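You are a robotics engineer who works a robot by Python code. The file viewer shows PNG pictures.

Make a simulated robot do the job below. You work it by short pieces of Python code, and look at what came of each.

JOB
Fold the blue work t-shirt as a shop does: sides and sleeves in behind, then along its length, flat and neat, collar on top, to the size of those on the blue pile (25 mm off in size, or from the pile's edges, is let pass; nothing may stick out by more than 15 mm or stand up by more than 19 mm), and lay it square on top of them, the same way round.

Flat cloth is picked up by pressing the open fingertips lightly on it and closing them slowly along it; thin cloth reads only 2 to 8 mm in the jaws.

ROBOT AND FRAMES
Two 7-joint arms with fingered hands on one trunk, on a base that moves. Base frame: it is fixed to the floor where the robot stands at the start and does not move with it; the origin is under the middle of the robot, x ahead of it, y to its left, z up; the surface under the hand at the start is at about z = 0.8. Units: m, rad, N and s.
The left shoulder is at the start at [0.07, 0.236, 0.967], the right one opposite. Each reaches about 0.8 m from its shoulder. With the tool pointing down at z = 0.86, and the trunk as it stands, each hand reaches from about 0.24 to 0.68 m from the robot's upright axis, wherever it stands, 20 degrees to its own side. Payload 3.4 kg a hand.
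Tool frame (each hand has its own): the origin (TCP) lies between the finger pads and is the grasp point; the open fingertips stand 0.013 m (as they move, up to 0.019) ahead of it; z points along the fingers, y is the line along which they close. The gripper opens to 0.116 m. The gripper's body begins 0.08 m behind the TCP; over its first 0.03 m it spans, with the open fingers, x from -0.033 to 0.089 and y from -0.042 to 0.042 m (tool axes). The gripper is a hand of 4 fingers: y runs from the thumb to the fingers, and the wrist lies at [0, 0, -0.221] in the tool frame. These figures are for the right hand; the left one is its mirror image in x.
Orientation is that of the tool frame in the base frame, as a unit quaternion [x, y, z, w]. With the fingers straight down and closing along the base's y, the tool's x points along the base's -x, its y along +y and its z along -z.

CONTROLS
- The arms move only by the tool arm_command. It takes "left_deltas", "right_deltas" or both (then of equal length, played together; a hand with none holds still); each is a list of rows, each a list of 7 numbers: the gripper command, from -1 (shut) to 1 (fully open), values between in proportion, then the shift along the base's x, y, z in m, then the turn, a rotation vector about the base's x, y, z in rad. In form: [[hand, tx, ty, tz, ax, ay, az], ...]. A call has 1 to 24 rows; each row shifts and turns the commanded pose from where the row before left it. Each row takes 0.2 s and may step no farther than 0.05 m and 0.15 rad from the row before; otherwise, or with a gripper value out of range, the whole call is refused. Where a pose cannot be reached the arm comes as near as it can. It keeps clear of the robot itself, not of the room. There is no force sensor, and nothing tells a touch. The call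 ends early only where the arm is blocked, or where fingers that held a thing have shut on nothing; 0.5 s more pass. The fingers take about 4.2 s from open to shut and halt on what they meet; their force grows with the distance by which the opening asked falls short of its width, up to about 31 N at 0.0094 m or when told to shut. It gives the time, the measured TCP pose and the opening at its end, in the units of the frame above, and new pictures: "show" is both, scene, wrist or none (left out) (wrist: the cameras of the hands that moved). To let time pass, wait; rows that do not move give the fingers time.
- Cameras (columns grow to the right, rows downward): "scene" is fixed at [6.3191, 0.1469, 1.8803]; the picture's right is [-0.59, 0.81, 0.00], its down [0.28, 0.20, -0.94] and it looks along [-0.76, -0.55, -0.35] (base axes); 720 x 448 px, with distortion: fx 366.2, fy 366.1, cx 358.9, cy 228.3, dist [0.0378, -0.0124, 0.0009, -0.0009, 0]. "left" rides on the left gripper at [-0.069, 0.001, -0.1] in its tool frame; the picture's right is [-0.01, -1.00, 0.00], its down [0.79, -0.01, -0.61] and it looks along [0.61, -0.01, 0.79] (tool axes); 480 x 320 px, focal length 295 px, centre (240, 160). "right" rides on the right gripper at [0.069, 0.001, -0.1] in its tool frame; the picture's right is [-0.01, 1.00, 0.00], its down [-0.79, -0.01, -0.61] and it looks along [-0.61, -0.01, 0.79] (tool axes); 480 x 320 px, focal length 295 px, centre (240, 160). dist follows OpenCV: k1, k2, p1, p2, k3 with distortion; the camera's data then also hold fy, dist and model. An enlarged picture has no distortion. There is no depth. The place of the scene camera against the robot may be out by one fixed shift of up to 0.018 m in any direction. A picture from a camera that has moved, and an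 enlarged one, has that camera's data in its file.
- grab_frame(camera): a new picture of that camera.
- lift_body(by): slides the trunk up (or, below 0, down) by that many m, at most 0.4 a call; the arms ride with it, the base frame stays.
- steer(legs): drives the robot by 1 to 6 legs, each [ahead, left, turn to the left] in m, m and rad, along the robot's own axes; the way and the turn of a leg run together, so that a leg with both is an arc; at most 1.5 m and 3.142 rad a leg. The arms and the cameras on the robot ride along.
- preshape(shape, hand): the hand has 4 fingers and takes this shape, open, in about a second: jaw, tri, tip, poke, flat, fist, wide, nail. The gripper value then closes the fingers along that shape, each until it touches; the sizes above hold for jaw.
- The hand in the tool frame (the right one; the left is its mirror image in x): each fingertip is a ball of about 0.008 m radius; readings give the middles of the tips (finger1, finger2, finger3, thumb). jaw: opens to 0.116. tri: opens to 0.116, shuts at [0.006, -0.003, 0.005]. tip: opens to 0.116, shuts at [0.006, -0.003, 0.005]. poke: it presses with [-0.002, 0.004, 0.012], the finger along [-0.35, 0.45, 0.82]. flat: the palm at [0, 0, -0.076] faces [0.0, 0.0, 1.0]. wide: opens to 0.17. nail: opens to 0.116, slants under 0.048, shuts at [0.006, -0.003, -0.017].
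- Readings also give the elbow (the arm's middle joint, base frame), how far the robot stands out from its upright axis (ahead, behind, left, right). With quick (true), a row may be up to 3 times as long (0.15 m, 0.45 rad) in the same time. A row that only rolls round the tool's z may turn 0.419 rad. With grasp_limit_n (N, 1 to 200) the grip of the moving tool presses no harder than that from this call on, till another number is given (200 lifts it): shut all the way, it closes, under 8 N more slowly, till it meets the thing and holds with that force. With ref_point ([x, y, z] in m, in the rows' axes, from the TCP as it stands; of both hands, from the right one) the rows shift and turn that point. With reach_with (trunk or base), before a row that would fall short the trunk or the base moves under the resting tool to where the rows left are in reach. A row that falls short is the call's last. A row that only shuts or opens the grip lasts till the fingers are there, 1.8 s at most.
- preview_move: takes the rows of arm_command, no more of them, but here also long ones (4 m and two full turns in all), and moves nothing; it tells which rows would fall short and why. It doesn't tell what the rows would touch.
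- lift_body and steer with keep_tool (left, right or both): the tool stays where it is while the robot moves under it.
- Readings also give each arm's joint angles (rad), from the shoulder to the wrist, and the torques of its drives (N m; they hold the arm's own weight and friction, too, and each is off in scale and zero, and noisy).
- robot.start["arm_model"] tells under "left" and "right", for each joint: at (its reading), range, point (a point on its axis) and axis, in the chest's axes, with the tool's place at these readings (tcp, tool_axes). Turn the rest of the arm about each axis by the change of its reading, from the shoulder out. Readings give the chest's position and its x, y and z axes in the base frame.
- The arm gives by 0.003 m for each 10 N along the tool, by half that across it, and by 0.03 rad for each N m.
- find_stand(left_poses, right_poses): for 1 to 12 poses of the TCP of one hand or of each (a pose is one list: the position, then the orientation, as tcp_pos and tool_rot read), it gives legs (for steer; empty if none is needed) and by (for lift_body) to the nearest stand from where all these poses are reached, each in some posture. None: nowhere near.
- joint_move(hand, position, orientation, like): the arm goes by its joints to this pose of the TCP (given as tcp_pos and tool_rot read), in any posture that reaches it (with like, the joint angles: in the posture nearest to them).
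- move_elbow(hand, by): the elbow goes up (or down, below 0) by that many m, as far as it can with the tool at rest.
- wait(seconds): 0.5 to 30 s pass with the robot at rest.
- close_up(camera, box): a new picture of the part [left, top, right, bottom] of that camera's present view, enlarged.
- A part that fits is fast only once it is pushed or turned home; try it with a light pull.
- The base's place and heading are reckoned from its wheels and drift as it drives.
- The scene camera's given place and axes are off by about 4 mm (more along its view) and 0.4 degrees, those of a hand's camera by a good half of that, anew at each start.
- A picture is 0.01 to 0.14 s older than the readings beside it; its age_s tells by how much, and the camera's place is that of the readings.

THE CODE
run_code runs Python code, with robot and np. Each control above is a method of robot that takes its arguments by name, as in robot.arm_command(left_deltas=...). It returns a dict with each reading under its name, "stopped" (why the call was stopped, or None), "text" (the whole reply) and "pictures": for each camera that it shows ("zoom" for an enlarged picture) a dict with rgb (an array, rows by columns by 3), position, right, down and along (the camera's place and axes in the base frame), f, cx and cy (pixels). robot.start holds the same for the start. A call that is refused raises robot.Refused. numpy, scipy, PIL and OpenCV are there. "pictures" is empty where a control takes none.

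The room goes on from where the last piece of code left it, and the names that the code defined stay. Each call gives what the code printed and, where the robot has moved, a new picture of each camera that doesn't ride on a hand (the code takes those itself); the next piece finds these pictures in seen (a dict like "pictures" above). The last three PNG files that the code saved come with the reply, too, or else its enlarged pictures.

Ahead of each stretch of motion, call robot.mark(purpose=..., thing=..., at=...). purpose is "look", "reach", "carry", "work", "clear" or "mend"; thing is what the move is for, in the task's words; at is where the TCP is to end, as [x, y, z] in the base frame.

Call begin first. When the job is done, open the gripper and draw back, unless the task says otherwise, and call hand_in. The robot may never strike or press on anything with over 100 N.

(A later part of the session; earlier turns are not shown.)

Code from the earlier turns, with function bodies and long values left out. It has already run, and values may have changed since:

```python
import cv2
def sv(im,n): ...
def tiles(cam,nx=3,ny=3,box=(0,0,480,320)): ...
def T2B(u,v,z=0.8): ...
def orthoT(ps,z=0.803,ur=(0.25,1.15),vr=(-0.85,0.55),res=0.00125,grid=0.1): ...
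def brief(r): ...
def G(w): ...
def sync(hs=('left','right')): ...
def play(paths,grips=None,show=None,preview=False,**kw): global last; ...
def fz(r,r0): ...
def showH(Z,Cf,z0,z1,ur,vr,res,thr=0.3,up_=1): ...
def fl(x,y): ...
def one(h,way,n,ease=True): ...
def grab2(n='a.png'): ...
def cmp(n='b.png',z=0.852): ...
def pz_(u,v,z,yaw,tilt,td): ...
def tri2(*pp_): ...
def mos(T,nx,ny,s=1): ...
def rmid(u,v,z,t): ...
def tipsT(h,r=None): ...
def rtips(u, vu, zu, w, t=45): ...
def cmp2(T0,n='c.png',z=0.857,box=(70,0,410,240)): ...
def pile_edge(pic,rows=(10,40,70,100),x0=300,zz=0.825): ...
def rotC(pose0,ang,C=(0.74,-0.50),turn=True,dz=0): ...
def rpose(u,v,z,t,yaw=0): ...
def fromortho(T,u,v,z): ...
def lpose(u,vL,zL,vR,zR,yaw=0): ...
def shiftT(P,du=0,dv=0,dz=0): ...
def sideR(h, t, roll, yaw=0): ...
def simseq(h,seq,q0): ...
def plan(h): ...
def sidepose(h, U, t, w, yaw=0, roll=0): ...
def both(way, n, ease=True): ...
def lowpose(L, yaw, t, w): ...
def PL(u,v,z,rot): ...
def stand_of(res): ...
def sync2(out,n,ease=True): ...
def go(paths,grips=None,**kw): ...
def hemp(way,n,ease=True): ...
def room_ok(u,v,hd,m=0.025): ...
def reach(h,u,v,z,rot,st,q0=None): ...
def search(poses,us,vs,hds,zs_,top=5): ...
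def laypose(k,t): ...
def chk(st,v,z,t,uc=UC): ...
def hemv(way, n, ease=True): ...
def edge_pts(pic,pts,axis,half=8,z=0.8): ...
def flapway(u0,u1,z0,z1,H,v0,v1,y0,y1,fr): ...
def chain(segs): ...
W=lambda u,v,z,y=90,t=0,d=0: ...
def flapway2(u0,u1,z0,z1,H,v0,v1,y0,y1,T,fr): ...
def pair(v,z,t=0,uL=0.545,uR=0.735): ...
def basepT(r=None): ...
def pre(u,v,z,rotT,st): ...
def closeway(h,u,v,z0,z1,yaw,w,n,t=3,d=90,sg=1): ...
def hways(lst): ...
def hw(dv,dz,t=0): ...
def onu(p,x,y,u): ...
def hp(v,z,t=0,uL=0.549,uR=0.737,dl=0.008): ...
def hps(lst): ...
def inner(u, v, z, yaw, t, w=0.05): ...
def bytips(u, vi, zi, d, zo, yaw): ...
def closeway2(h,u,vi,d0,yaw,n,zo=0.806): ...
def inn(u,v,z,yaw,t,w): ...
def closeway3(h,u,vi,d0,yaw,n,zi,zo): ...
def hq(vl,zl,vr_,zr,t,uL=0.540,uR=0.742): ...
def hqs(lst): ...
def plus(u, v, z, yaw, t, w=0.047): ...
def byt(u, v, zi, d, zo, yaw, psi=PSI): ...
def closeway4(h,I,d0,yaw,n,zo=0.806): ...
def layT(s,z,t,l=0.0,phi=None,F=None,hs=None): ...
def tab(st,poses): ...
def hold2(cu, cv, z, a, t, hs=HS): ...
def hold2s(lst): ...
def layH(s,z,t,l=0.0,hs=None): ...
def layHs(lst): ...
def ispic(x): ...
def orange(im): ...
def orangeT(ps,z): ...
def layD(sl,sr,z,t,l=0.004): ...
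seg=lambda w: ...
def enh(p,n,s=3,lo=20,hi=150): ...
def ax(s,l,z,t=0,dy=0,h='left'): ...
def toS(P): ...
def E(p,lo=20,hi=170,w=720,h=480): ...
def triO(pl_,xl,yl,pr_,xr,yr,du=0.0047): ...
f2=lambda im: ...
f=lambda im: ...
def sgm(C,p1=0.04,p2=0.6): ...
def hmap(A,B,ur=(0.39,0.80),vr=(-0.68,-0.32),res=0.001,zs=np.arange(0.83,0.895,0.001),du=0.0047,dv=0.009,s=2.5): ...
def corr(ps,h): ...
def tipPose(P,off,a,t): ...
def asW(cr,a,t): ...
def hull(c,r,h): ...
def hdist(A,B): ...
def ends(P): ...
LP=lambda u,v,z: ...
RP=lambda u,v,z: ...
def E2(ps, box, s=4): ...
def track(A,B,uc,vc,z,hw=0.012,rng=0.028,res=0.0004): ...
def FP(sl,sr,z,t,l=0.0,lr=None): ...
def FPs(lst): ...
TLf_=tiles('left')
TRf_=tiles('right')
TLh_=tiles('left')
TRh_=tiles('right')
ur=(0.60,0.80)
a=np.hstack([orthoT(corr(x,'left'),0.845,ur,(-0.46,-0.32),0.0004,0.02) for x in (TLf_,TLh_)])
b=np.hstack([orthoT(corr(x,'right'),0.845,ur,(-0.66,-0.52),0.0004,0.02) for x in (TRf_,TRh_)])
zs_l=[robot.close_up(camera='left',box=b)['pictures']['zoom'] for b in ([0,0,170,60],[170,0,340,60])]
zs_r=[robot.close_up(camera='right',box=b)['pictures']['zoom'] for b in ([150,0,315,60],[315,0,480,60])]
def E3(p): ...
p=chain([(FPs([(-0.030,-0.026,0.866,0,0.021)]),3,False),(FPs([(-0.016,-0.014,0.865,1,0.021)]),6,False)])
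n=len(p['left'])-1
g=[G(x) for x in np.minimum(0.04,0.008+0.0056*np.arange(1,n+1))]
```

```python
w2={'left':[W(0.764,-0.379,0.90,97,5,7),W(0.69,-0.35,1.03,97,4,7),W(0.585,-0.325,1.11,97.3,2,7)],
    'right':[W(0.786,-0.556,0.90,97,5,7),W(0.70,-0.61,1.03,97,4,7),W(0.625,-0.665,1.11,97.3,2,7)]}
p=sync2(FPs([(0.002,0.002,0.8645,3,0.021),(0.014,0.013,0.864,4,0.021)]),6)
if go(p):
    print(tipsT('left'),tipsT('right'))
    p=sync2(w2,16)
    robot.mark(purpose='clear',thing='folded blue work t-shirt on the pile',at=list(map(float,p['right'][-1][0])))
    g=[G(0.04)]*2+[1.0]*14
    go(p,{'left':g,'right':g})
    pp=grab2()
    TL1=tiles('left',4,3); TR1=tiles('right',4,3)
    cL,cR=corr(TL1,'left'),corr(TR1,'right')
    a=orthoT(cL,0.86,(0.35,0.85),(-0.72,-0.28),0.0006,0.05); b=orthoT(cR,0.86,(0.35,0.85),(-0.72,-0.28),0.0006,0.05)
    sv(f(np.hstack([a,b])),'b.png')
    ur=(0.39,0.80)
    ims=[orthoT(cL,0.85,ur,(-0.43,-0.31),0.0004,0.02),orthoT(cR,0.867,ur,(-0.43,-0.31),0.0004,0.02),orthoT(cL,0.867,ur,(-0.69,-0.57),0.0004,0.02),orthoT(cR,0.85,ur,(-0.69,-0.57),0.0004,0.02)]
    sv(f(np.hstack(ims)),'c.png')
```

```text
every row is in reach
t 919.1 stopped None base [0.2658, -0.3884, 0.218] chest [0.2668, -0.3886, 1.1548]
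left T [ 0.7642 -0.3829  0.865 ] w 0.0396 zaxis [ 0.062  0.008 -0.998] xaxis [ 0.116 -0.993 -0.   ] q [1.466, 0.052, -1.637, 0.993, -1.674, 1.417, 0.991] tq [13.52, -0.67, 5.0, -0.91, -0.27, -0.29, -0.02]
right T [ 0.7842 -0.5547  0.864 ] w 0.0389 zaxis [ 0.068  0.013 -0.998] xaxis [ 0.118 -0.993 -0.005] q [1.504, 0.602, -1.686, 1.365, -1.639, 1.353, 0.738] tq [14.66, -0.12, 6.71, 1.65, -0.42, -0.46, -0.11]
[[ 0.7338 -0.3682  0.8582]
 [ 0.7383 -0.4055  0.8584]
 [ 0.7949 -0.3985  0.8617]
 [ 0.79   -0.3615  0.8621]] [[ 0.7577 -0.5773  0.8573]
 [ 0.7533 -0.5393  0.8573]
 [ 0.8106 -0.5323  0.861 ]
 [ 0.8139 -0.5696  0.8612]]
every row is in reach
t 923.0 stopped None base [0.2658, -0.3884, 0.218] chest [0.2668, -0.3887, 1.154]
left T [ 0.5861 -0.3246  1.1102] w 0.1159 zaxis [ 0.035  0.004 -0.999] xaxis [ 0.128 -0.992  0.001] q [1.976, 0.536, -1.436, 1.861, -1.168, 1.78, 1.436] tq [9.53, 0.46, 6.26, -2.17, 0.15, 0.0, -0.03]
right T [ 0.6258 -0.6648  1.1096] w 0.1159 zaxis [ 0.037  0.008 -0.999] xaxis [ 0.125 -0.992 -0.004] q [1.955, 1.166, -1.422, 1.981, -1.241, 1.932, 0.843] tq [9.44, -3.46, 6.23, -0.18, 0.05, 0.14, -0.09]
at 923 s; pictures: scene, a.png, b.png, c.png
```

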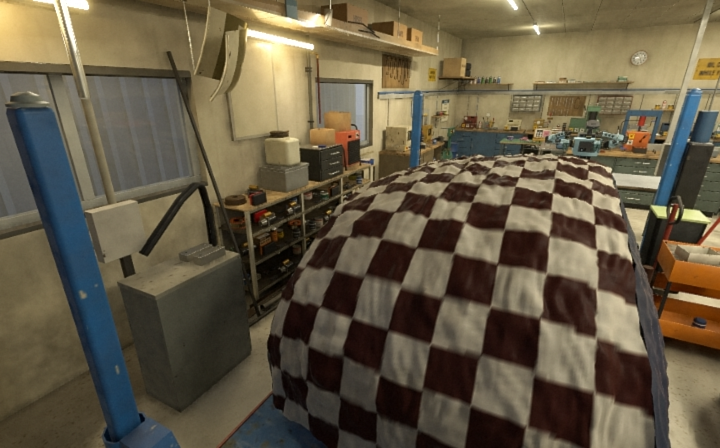

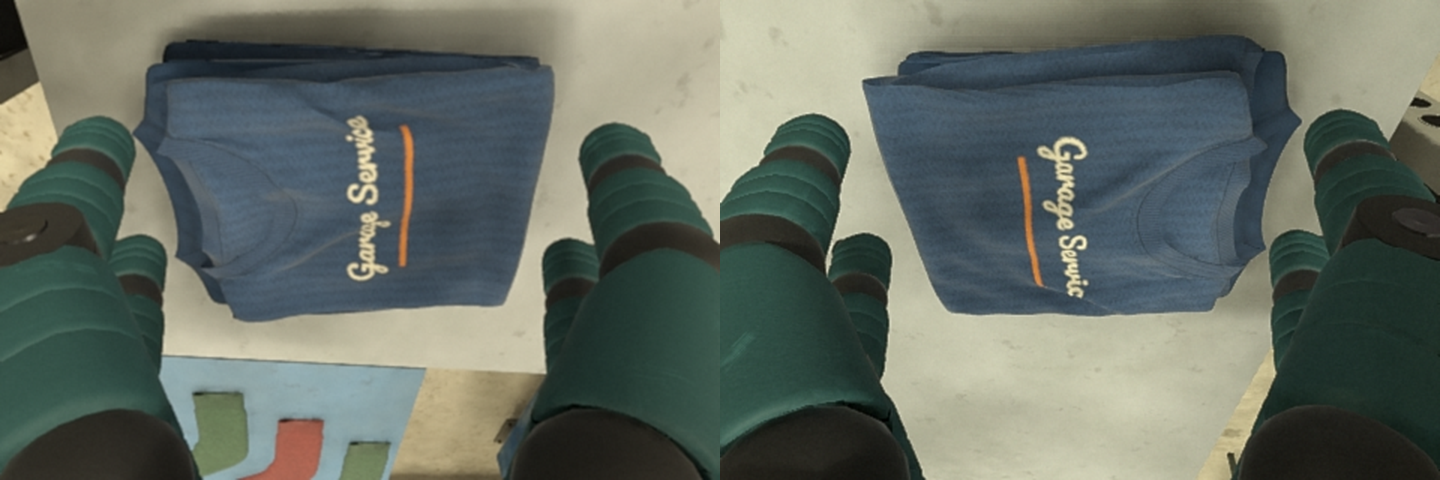

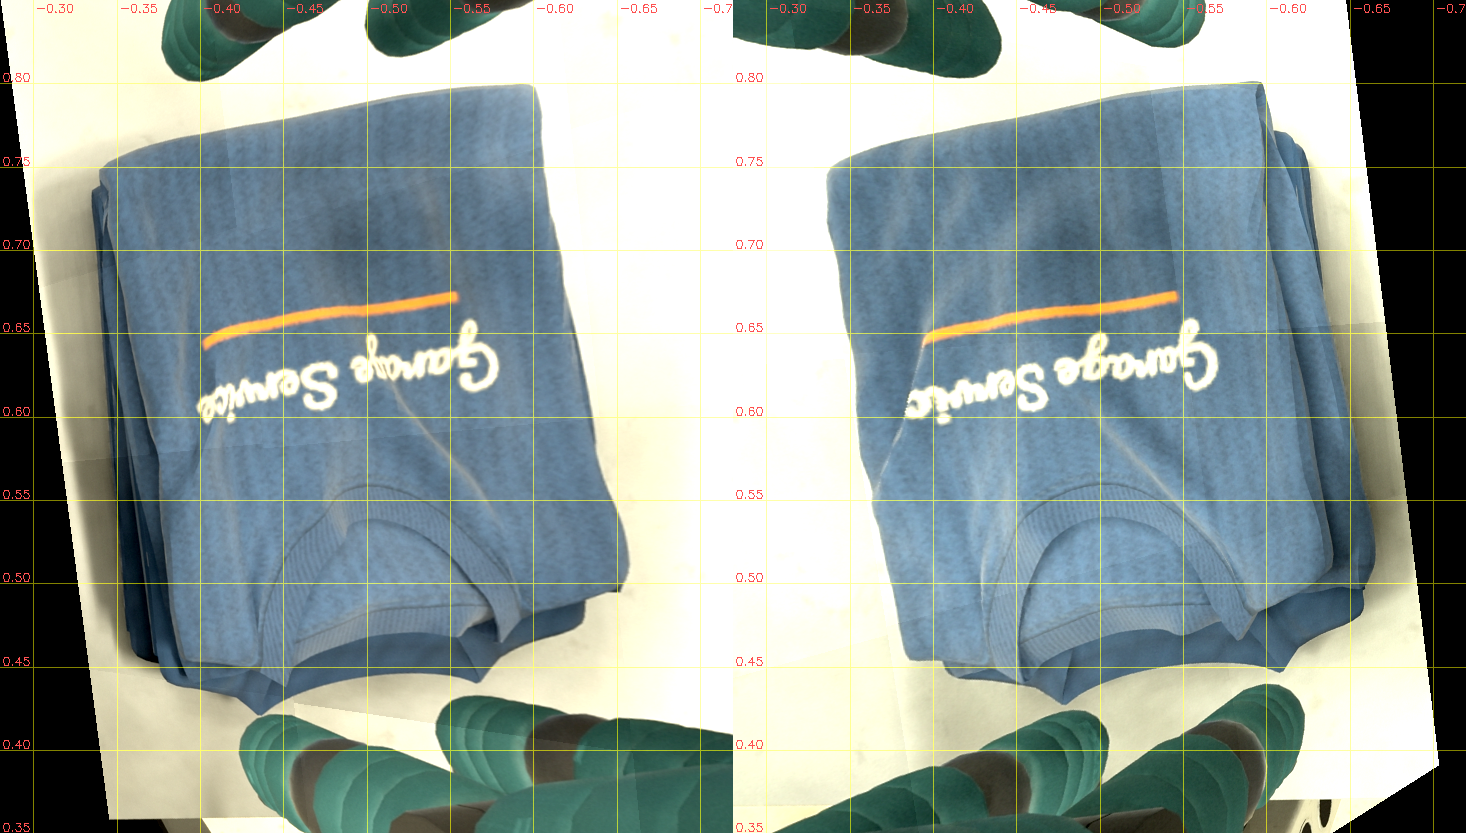

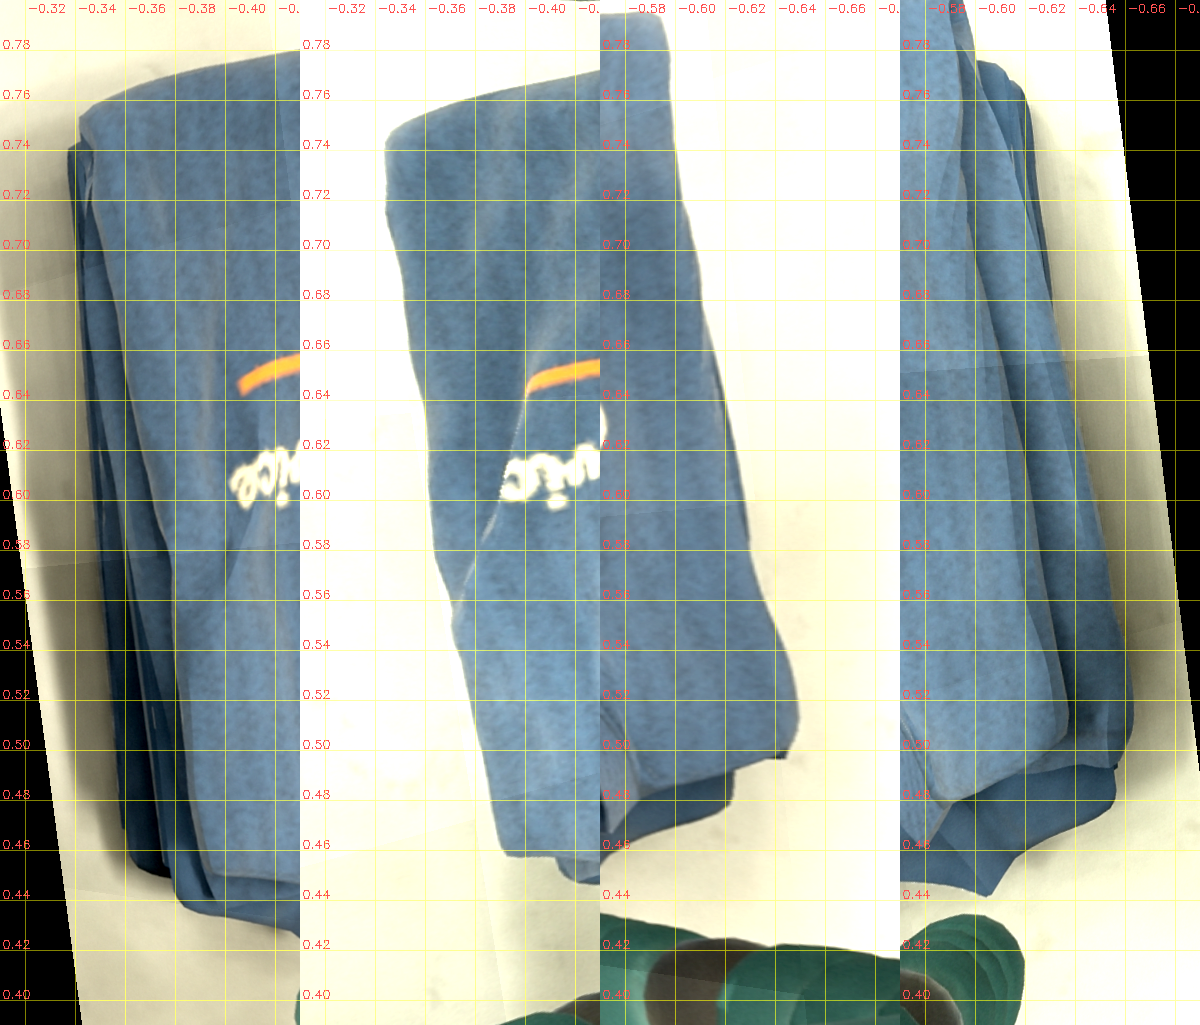

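```python
def ends2(ps,h,z=0.865):
    P=orangeT(corr(ps,h),z)
    if len(P)<5: return None
    P=P[(abs(P[:,0]-0.65)<0.07)&(P[:,1]>-0.62)&(P[:,1]<-0.36)]; o=np.argsort(P[:,1]); n=max(3,len(P)//40)
    return np.r_[P[o[-n:]].mean(0),P[o[:n]].mean(0)].round(4)
print(ends2(TL1,'left'),ends2(TR1,'right'))
ur=(0.39,0.82); vr=(-0.68,-0.32)
Z3,C3_=hmap(TL1,TR1,ur,vr)
sv(showH(Z3,C3_,0.845,0.89,ur,vr,0.001,0.25,2),'c.png')
robot.mark(purpose='mend',thing='shoulders of the folded blue t-shirt (draw back over the pile)',at=list(map(float,T2B(0.548,-0.592,0.86))))
last=robot.steer(legs=[[-0.08,0.0,0.0]]); sync(); brief(last); print(basepT())
pp=grab2()
TL2=tiles('left',4,3); TR2=tiles('right',4,3)
print(ends2(TL2,'left'),ends2(TR2,'right'))
a=orthoT(corr(TL2,'left'),0.853,(0.39,0.60),(-0.68,-0.34),0.0003,0.02); b=orthoT(corr(TR2,'right'),0.853,(0.39,0.60),(-0.68,-0.34),0.0003,0.02)
sv(f(np.vstack([a,b])),'b.png')
```

```text
[ 0.6434 -0.4022  0.6702 -0.5449] [ 0.6479 -0.4027  0.6716 -0.5475]
t 924.8 stopped None base [0.1845, -0.4057, 0.222] chest [0.1897, -0.4059, 1.154]
left T [ 0.5074 -0.3302  1.11  ] w 0.1159 zaxis [ 0.03   0.004 -1.   ] xaxis [ 0.128 -0.992 -0.   ] q [1.974, 0.536, -1.435, 1.857, -1.168, 1.782, 1.435] tq [10.38, 0.82, 6.42, -2.14, 0.16, 0.01, -0.02]
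right T [ 0.5477 -0.6701  1.1088] w 0.1159 zaxis [ 0.033  0.007 -0.999] xaxis [ 0.127 -0.992 -0.003] q [1.953, 1.164, -1.424, 1.979, -1.243, 1.932, 0.843] tq [9.88, -2.55, 6.58, 0.31, 0.09, 0.14, -0.07]
(np.float64(0.12624193162332117), np.float64(-0.42742919261558715), np.float64(4.719663051904275))
[ 0.6448 -0.4028  0.67   -0.5458] [ 0.6487 -0.4023  0.6716 -0.5458]
at 925 s; pictures: scene, c.png, a.png, b.png
```

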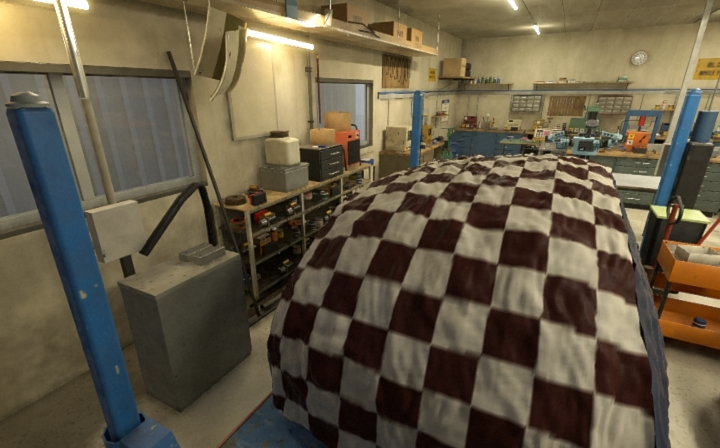

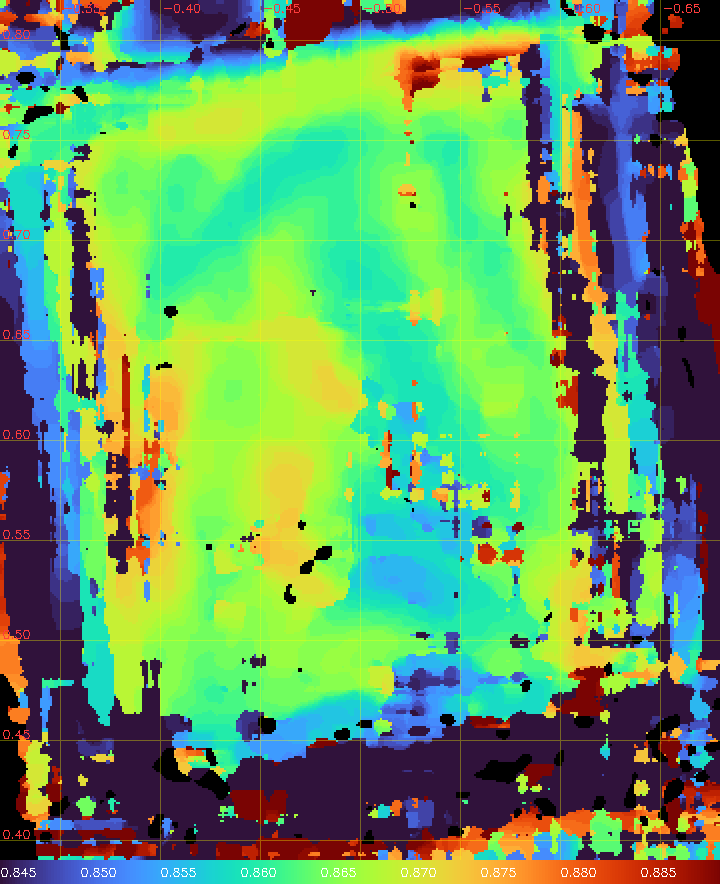

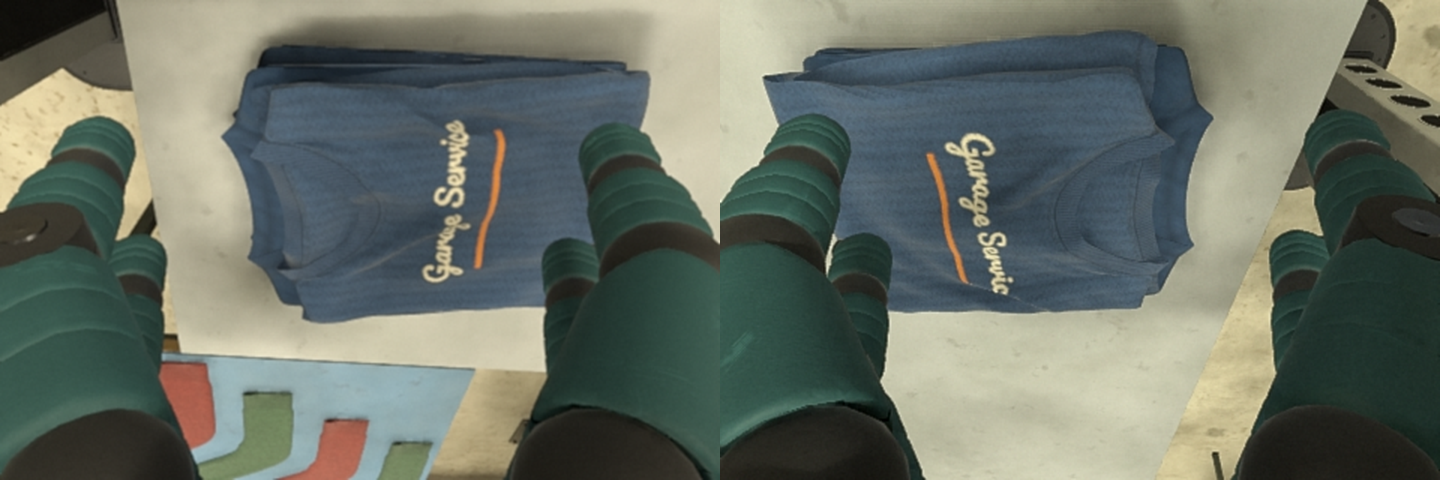

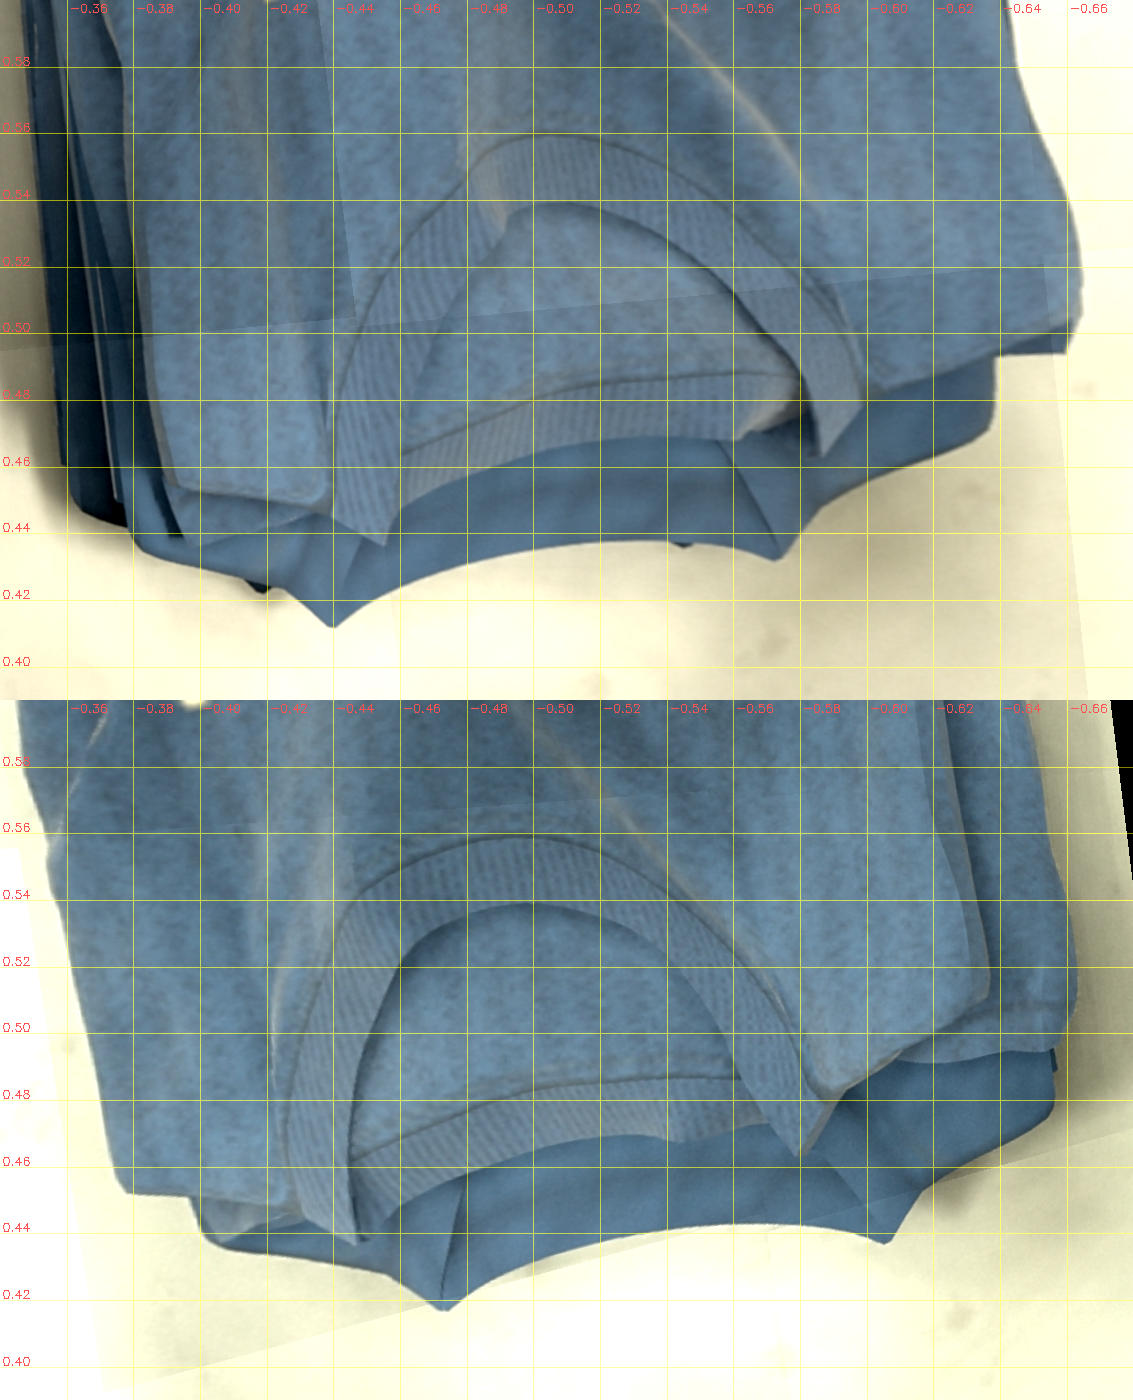

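```python
aLs,aRs=6,12
SL=lambda u,v,z,t=0:W(u,v,z,90+aLs,t,aLs); SR=lambda u,v,z,t=0:W(u,v,z,90+aRs,t,aRs)
ways={'left':[SL(0.508,-0.405,0.96),SL(0.508,-0.417,0.888)],'right':[SR(0.55,-0.605,0.96),SR(0.55,-0.592,0.888)]}
p=sync2(ways,15)
if go(p,{'left':G(0.04),'right':G(0.04)}):
    r0=last
    p=sync2({'left':[SL(0.508,-0.417,0.8605)],'right':[SR(0.55,-0.592,0.8605)]},3); play(p)
    print(tipsT('left'),tipsT('right'),fz(last,r0))
    TL3=tiles('left'); TR3=tiles('right')
    robot.mark(purpose='mend',thing='shoulders of the folded blue t-shirt (draw back over the pile)',at=list(map(float,T2B(0.513,-0.603,0.86))))
    p=sync2({'left':[SL(0.493,-0.417,0.8605)],'right':[SR(0.532,-0.597,0.8605)]},5); go(p)
    print(tipsT('left'),tipsT('right'),fz(last,r0))
    pp=grab2()
    TL4=tiles('left'); TR4=tiles('right')
    ur=(0.42,0.64)
    a=np.hstack([orthoT(corr(x,'left'),0.855,ur,(-0.53,-0.36),0.0004,0.02) for x in (TL3,TL4)])
    b=np.hstack([orthoT(corr(x,'right'),0.855,ur,(-0.66,-0.49),0.0004,0.02) for x in (TR3,TR4)])
    sv(f(np.hstack([a,b])),'b.png')
```

```text
every row is in reach
t 928.2 stopped None base [0.1845, -0.4057, 0.222] chest [0.189, -0.4063, 1.1548]
left T [ 0.5065 -0.4171  0.8885] w 0.0389 zaxis [ 0.003 -0.    -1.   ] xaxis [ 0.104 -0.995  0.   ] q [1.621, 0.258, -1.751, 1.819, -1.571, 1.396, 1.58] tq [10.12, 0.13, 5.96, -0.79, -0.03, -0.02, 0.01]
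right T [ 0.5486 -0.5922  0.8888] w 0.0407 zaxis [ 0.003 -0.003 -1.   ] xaxis [ 0.21  -0.978  0.003] q [1.546, 1.009, -1.686, 2.1, -1.656, 1.461, 0.97] tq [10.2, -1.08, 6.69, 2.72, -0.09, -0.02, -0.07]
t 929.3 stopped None base [0.1845, -0.4057, 0.222] chest [0.1883, -0.4063, 1.155]
left T [ 0.5064 -0.4176  0.8632] w 0.0392 zaxis [ 0.006 -0.    -1.   ] xaxis [ 0.104 -0.995  0.001] q [1.58, 0.248, -1.791, 1.801, -1.621, 1.354, 1.581] tq [8.88, -0.7, 4.97, -0.96, 0.12, -0.08, -0.04]
right T [ 0.5484 -0.5922  0.862 ] w 0.0407 zaxis [ 0.003 -0.003 -1.   ] xaxis [ 0.21  -0.978  0.003] q [1.494, 0.997, -1.716, 2.079, -1.717, 1.408, 0.97] tq [8.93, 0.03, 5.44, 2.74, 0.05, -0.04, -0.11]
[[ 0.4762 -0.4016  0.8578]
 [ 0.4809 -0.4401  0.8574]
 [ 0.5359 -0.4335  0.8585]
 [ 0.5328 -0.3966  0.8585]] [[ 0.5248 -0.6166  0.858 ]
 [ 0.5177 -0.5793  0.8576]
 [ 0.5725 -0.5675  0.8574]
 [ 0.5798 -0.6047  0.858 ]] {'left': 3.5, 'right': 3.9}
every row is in reach
t 931.0 stopped None base [0.1845, -0.4057, 0.224] chest [0.1888, -0.4059, 1.1548]
left T [ 0.492  -0.4175  0.8621] w 0.0367 zaxis [ 0.007 -0.002 -1.   ] xaxis [ 0.104 -0.995  0.002] q [1.58, 0.257, -1.796, 1.859, -1.637, 1.351, 1.632] tq [9.86, 0.12, 5.59, 0.06, 0.43, 0.04, 0.01]
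right T [ 0.5312 -0.5966  0.8623] w 0.04 zaxis [ 0.003 -0.003 -1.   ] xaxis [ 0.211 -0.977  0.003] q [1.489, 1.045, -1.719, 2.157, -1.737, 1.412, 1.0] tq [8.69, 0.23, 5.26, 2.92, 0.53, 0.53, -0.11]
[[ 0.4683 -0.4005  0.8578]
 [ 0.4713 -0.4393  0.8586]
 [ 0.5191 -0.4343  0.8577]
 [ 0.5164 -0.3966  0.8588]] [[ 0.5067 -0.6209  0.8577]
 [ 0.5005 -0.5838  0.8579]
 [ 0.5553 -0.5719  0.8577]
 [ 0.5631 -0.6098  0.8579]] {'left': 1.0, 'right': 4.8}
at 932 s; pictures: scene, a.png, b.png
```

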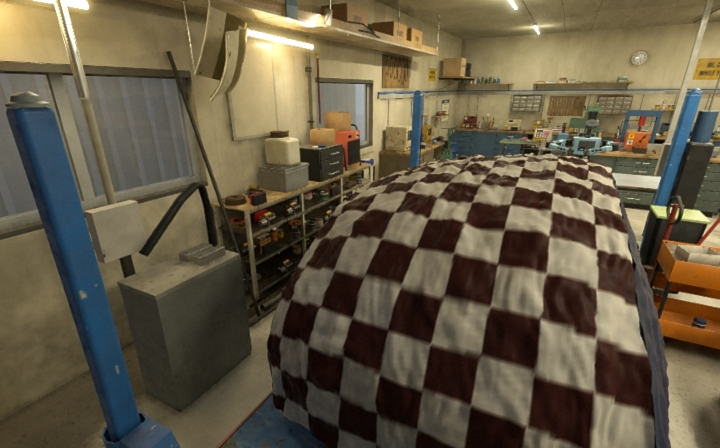

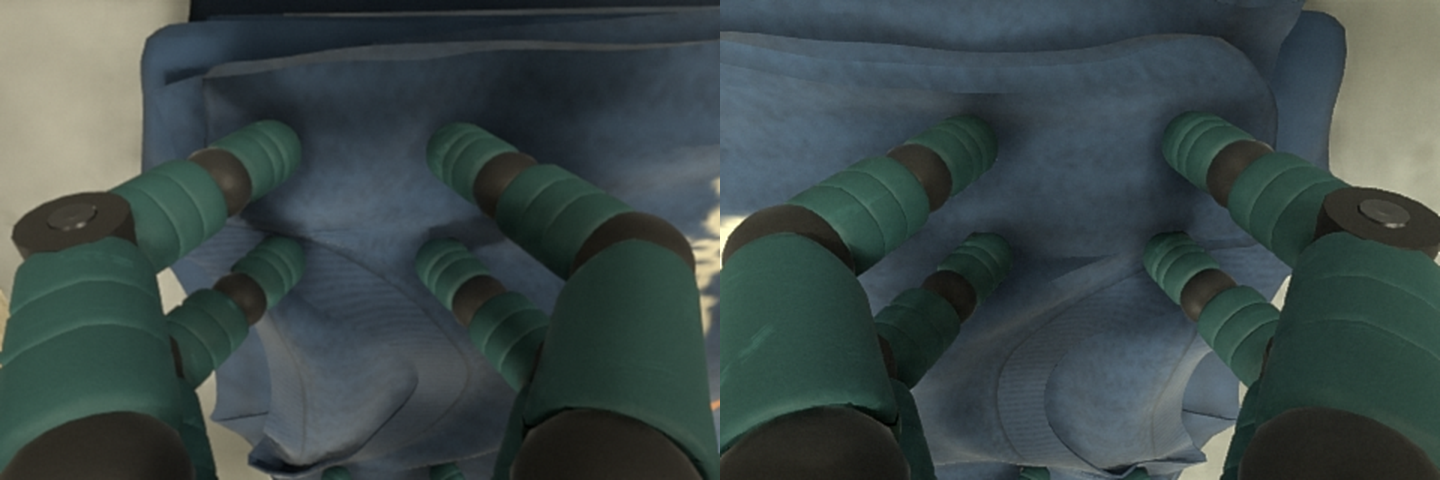

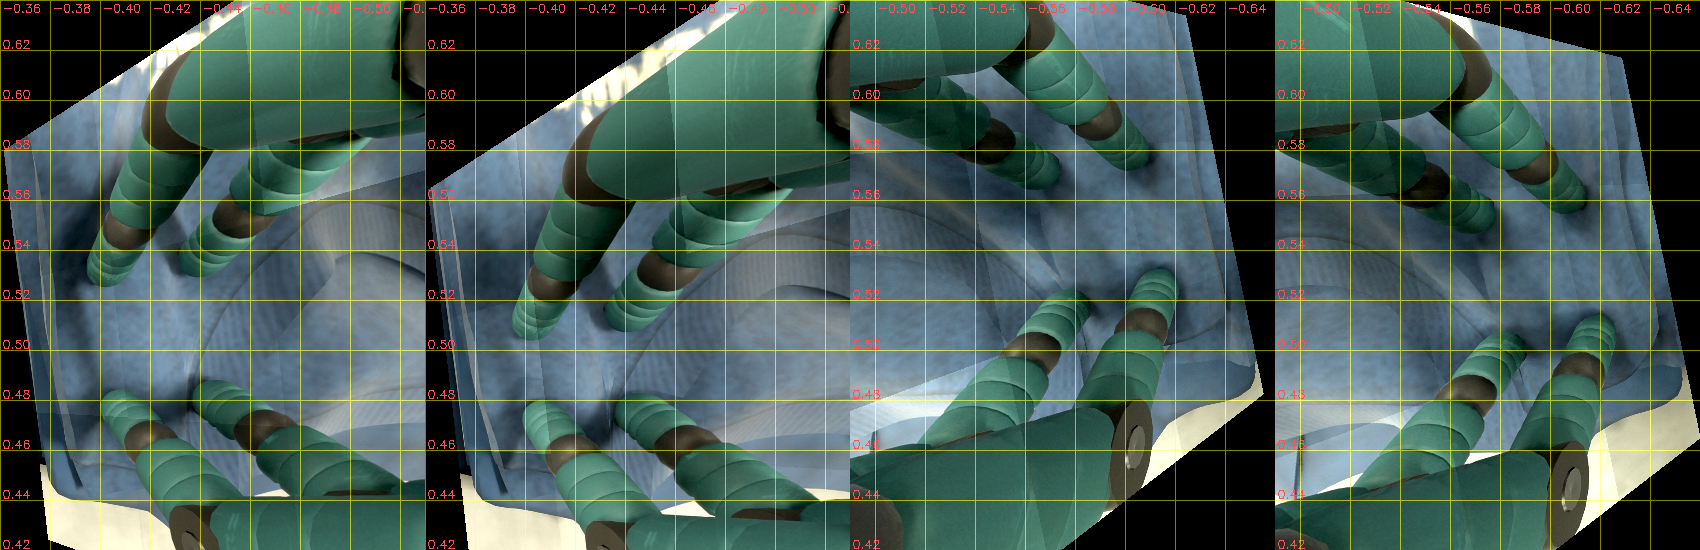

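```python
p=sync2({'left':[SL(0.473,-0.417,0.8615)],'right':[SR(0.510,-0.605,0.8605)]},6); go(p)
print(tipsT('left'),tipsT('right'),fz(last,r0))
pp=grab2()
TL5=tiles('left'); TR5=tiles('right')
ur=(0.39,0.61)
a=np.hstack([orthoT(corr(x,'left'),0.85,ur,(-0.60,-0.36),0.0004,0.02) for x in (TL5,)])
b=np.hstack([orthoT(corr(x,'right'),0.85,ur,(-0.67,-0.43),0.0004,0.02) for x in (TR5,)])
sv(cv2.resize(f(np.hstack([a,b])),None,fx=1.25,fy=1.25),'b.png')
```

```text
every row is in reach
t 934.8 stopped None base [0.1845, -0.4057, 0.222] chest [0.1889, -0.4061, 1.1547]
left T [ 0.4718 -0.4169  0.863 ] w 0.0266 zaxis [ 0.006 -0.    -1.   ] xaxis [ 0.107 -0.994  0.001] q [1.595, 0.264, -1.808, 1.932, -1.641, 1.344, 1.698] tq [9.89, -1.01, 5.31, -0.12, 0.48, -0.01, -0.06]
right T [ 0.5093 -0.6048  0.8619] w 0.0403 zaxis [ 0.006 -0.003 -1.   ] xaxis [ 0.211 -0.977  0.004] q [1.508, 1.11, -1.756, 2.25, -1.754, 1.401, 1.03] tq [8.26, -0.86, 4.97, 3.16, 0.67, 0.34, -0.03]
[[ 0.4519 -0.401   0.8591]
 [ 0.4559 -0.4379  0.8593]
 [ 0.4967 -0.4335  0.8583]
 [ 0.4906 -0.3968  0.8592]] [[ 0.4858 -0.6296  0.8566]
 [ 0.4786 -0.5919  0.8574]
 [ 0.5333 -0.58    0.8574]
 [ 0.5419 -0.617   0.8571]] {'left': 1.5, 'right': 6.2}
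at 935 s; pictures: scene, a.png, b.png
```

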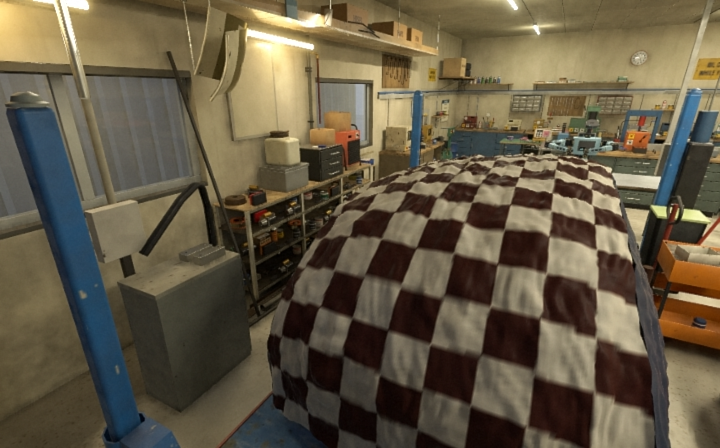

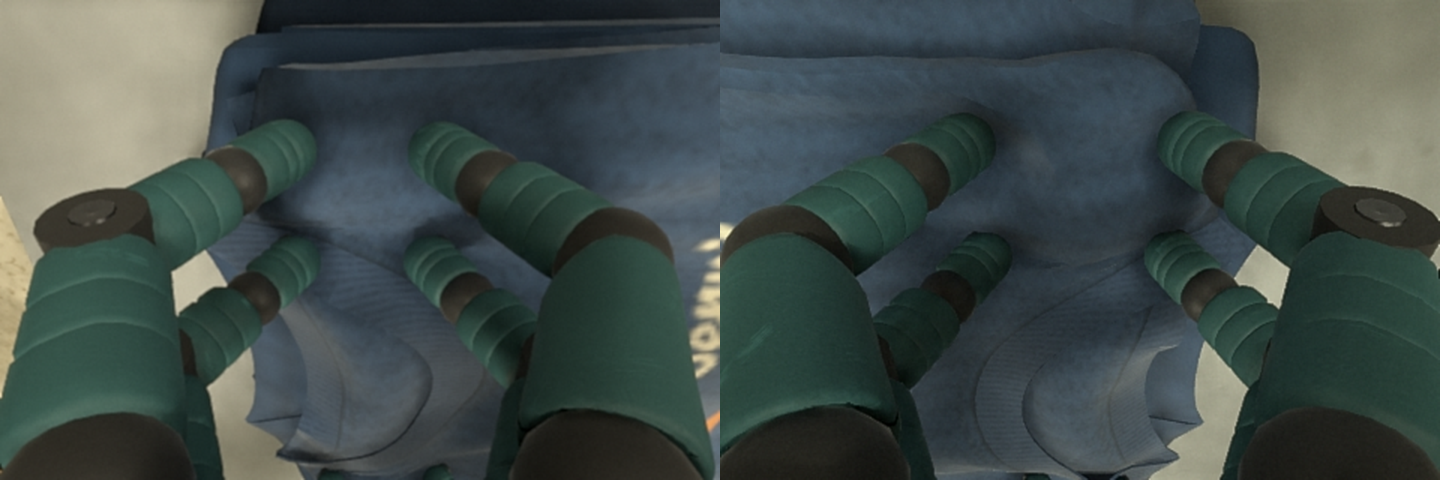

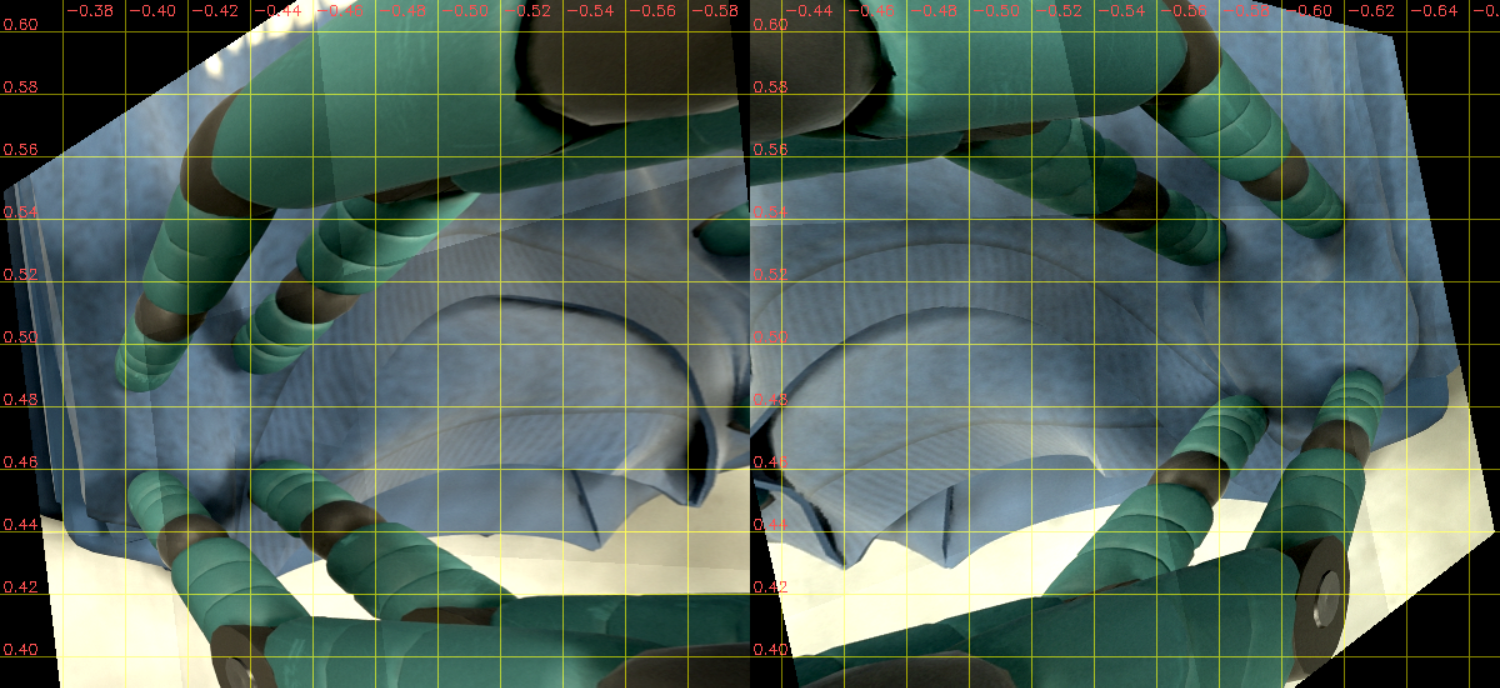

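```python
p=sync2({'left':[SL(0.452,-0.417,0.860)],'right':[SR(0.487,-0.611,0.860)]},6); go(p)
print(tipsT('left'),tipsT('right'),fz(last,r0))
w2={'left':[SL(0.452,-0.415,0.90),W(0.50,-0.365,1.02,97,1,7),W(0.565,-0.325,1.11,97.3,3,7)],
    'right':[SR(0.487,-0.612,0.90),W(0.535,-0.645,1.02,99,1,7),W(0.60,-0.67,1.11,97.3,3,7)]}
p=sync2(w2,16)
robot.mark(purpose='clear',thing='folded blue work t-shirt on the pile',at=list(map(float,p['right'][-1][0])))
g=[G(0.04)]*2+[1.0]*14
go(p,{'left':g,'right':g})
def survey():
    global pp,cL,cR
    pp=grab2()
    A=tiles('left',4,3); B=tiles('right',4,3)
    cL,cR=corr(A,'left'),corr(B,'right')
    a=orthoT(cL,0.86,(0.35,0.85),(-0.72,-0.28),0.0006,0.05); b=orthoT(cR,0.86,(0.35,0.85),(-0.72,-0.28),0.0006,0.05)
    sv(f(np.hstack([a,b])),'b.png')
    ur=(0.39,0.81)
    ims=[orthoT(cL,0.85,ur,(-0.43,-0.31),0.0004,0.02),orthoT(cR,0.867,ur,(-0.43,-0.31),0.0004,0.02),orthoT(cL,0.867,ur,(-0.69,-0.57),0.0004,0.02),orthoT(cR,0.85,ur,(-0.69,-0.57),0.0004,0.02)]
    sv(f(np.hstack(ims)),'c.png'); print(ends2(A,'left'),ends2(B,'right'))
    return A,B
TL6,TR6=survey()
```

```text
every row is in reach
t 936.8 stopped None base [0.1845, -0.4057, 0.222] chest [0.1888, -0.4061, 1.1547]
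left T [ 0.451  -0.4171  0.8617] w 0.0266 zaxis [ 0.008 -0.003 -1.   ] xaxis [ 0.107 -0.994  0.004] q [1.595, 0.265, -1.815, 2.004, -1.662, 1.342, 1.768] tq [8.63, -0.27, 5.34, 0.34, 0.62, 0.13, -0.04]
right T [ 0.4864 -0.6105  0.8612] w 0.041 zaxis [ 0.007 -0.001 -1.   ] xaxis [ 0.211 -0.977  0.003] q [1.497, 1.171, -1.765, 2.342, -1.785, 1.403, 1.063] tq [6.06, 0.21, 4.03, 3.91, 0.72, 0.55, -0.04]
[[ 0.4312 -0.4012  0.8577]
 [ 0.4352 -0.4382  0.858 ]
 [ 0.476  -0.4337  0.8572]
 [ 0.4699 -0.397   0.8579]] [[ 0.4629 -0.6354  0.8559]
 [ 0.4557 -0.5976  0.8567]
 [ 0.5104 -0.5858  0.8567]
 [ 0.5169 -0.6216  0.8576]] {'left': 3.5, 'right': 12.2}
every row is in reach
t 940.8 stopped None base [0.1845, -0.4057, 0.222] chest [0.1888, -0.4062, 1.1548]
left T [ 0.5634 -0.3254  1.1106] w 0.1156 zaxis [ 0.054  0.002 -0.999] xaxis [ 0.125 -0.992  0.004] q [1.936, 0.473, -1.454, 1.655, -1.271, 1.796, 1.274] tq [10.84, -0.47, 5.96, -2.22, -0.04, -0.04, -0.02]
right T [ 0.5986 -0.6697  1.1105] w 0.1156 zaxis [ 0.055  0.01  -0.998] xaxis [ 0.125 -0.992 -0.003] q [1.902, 1.052, -1.421, 1.784, -1.342, 1.916, 0.74] tq [10.38, -2.18, 6.7, 1.0, -0.1, -0.06, -0.06]
[ 0.6104 -0.4079  0.6344 -0.555 ] [ 0.6101 -0.4015  0.6356 -0.5557]
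at 941 s; pictures: scene, a.png, b.png, c.png
```

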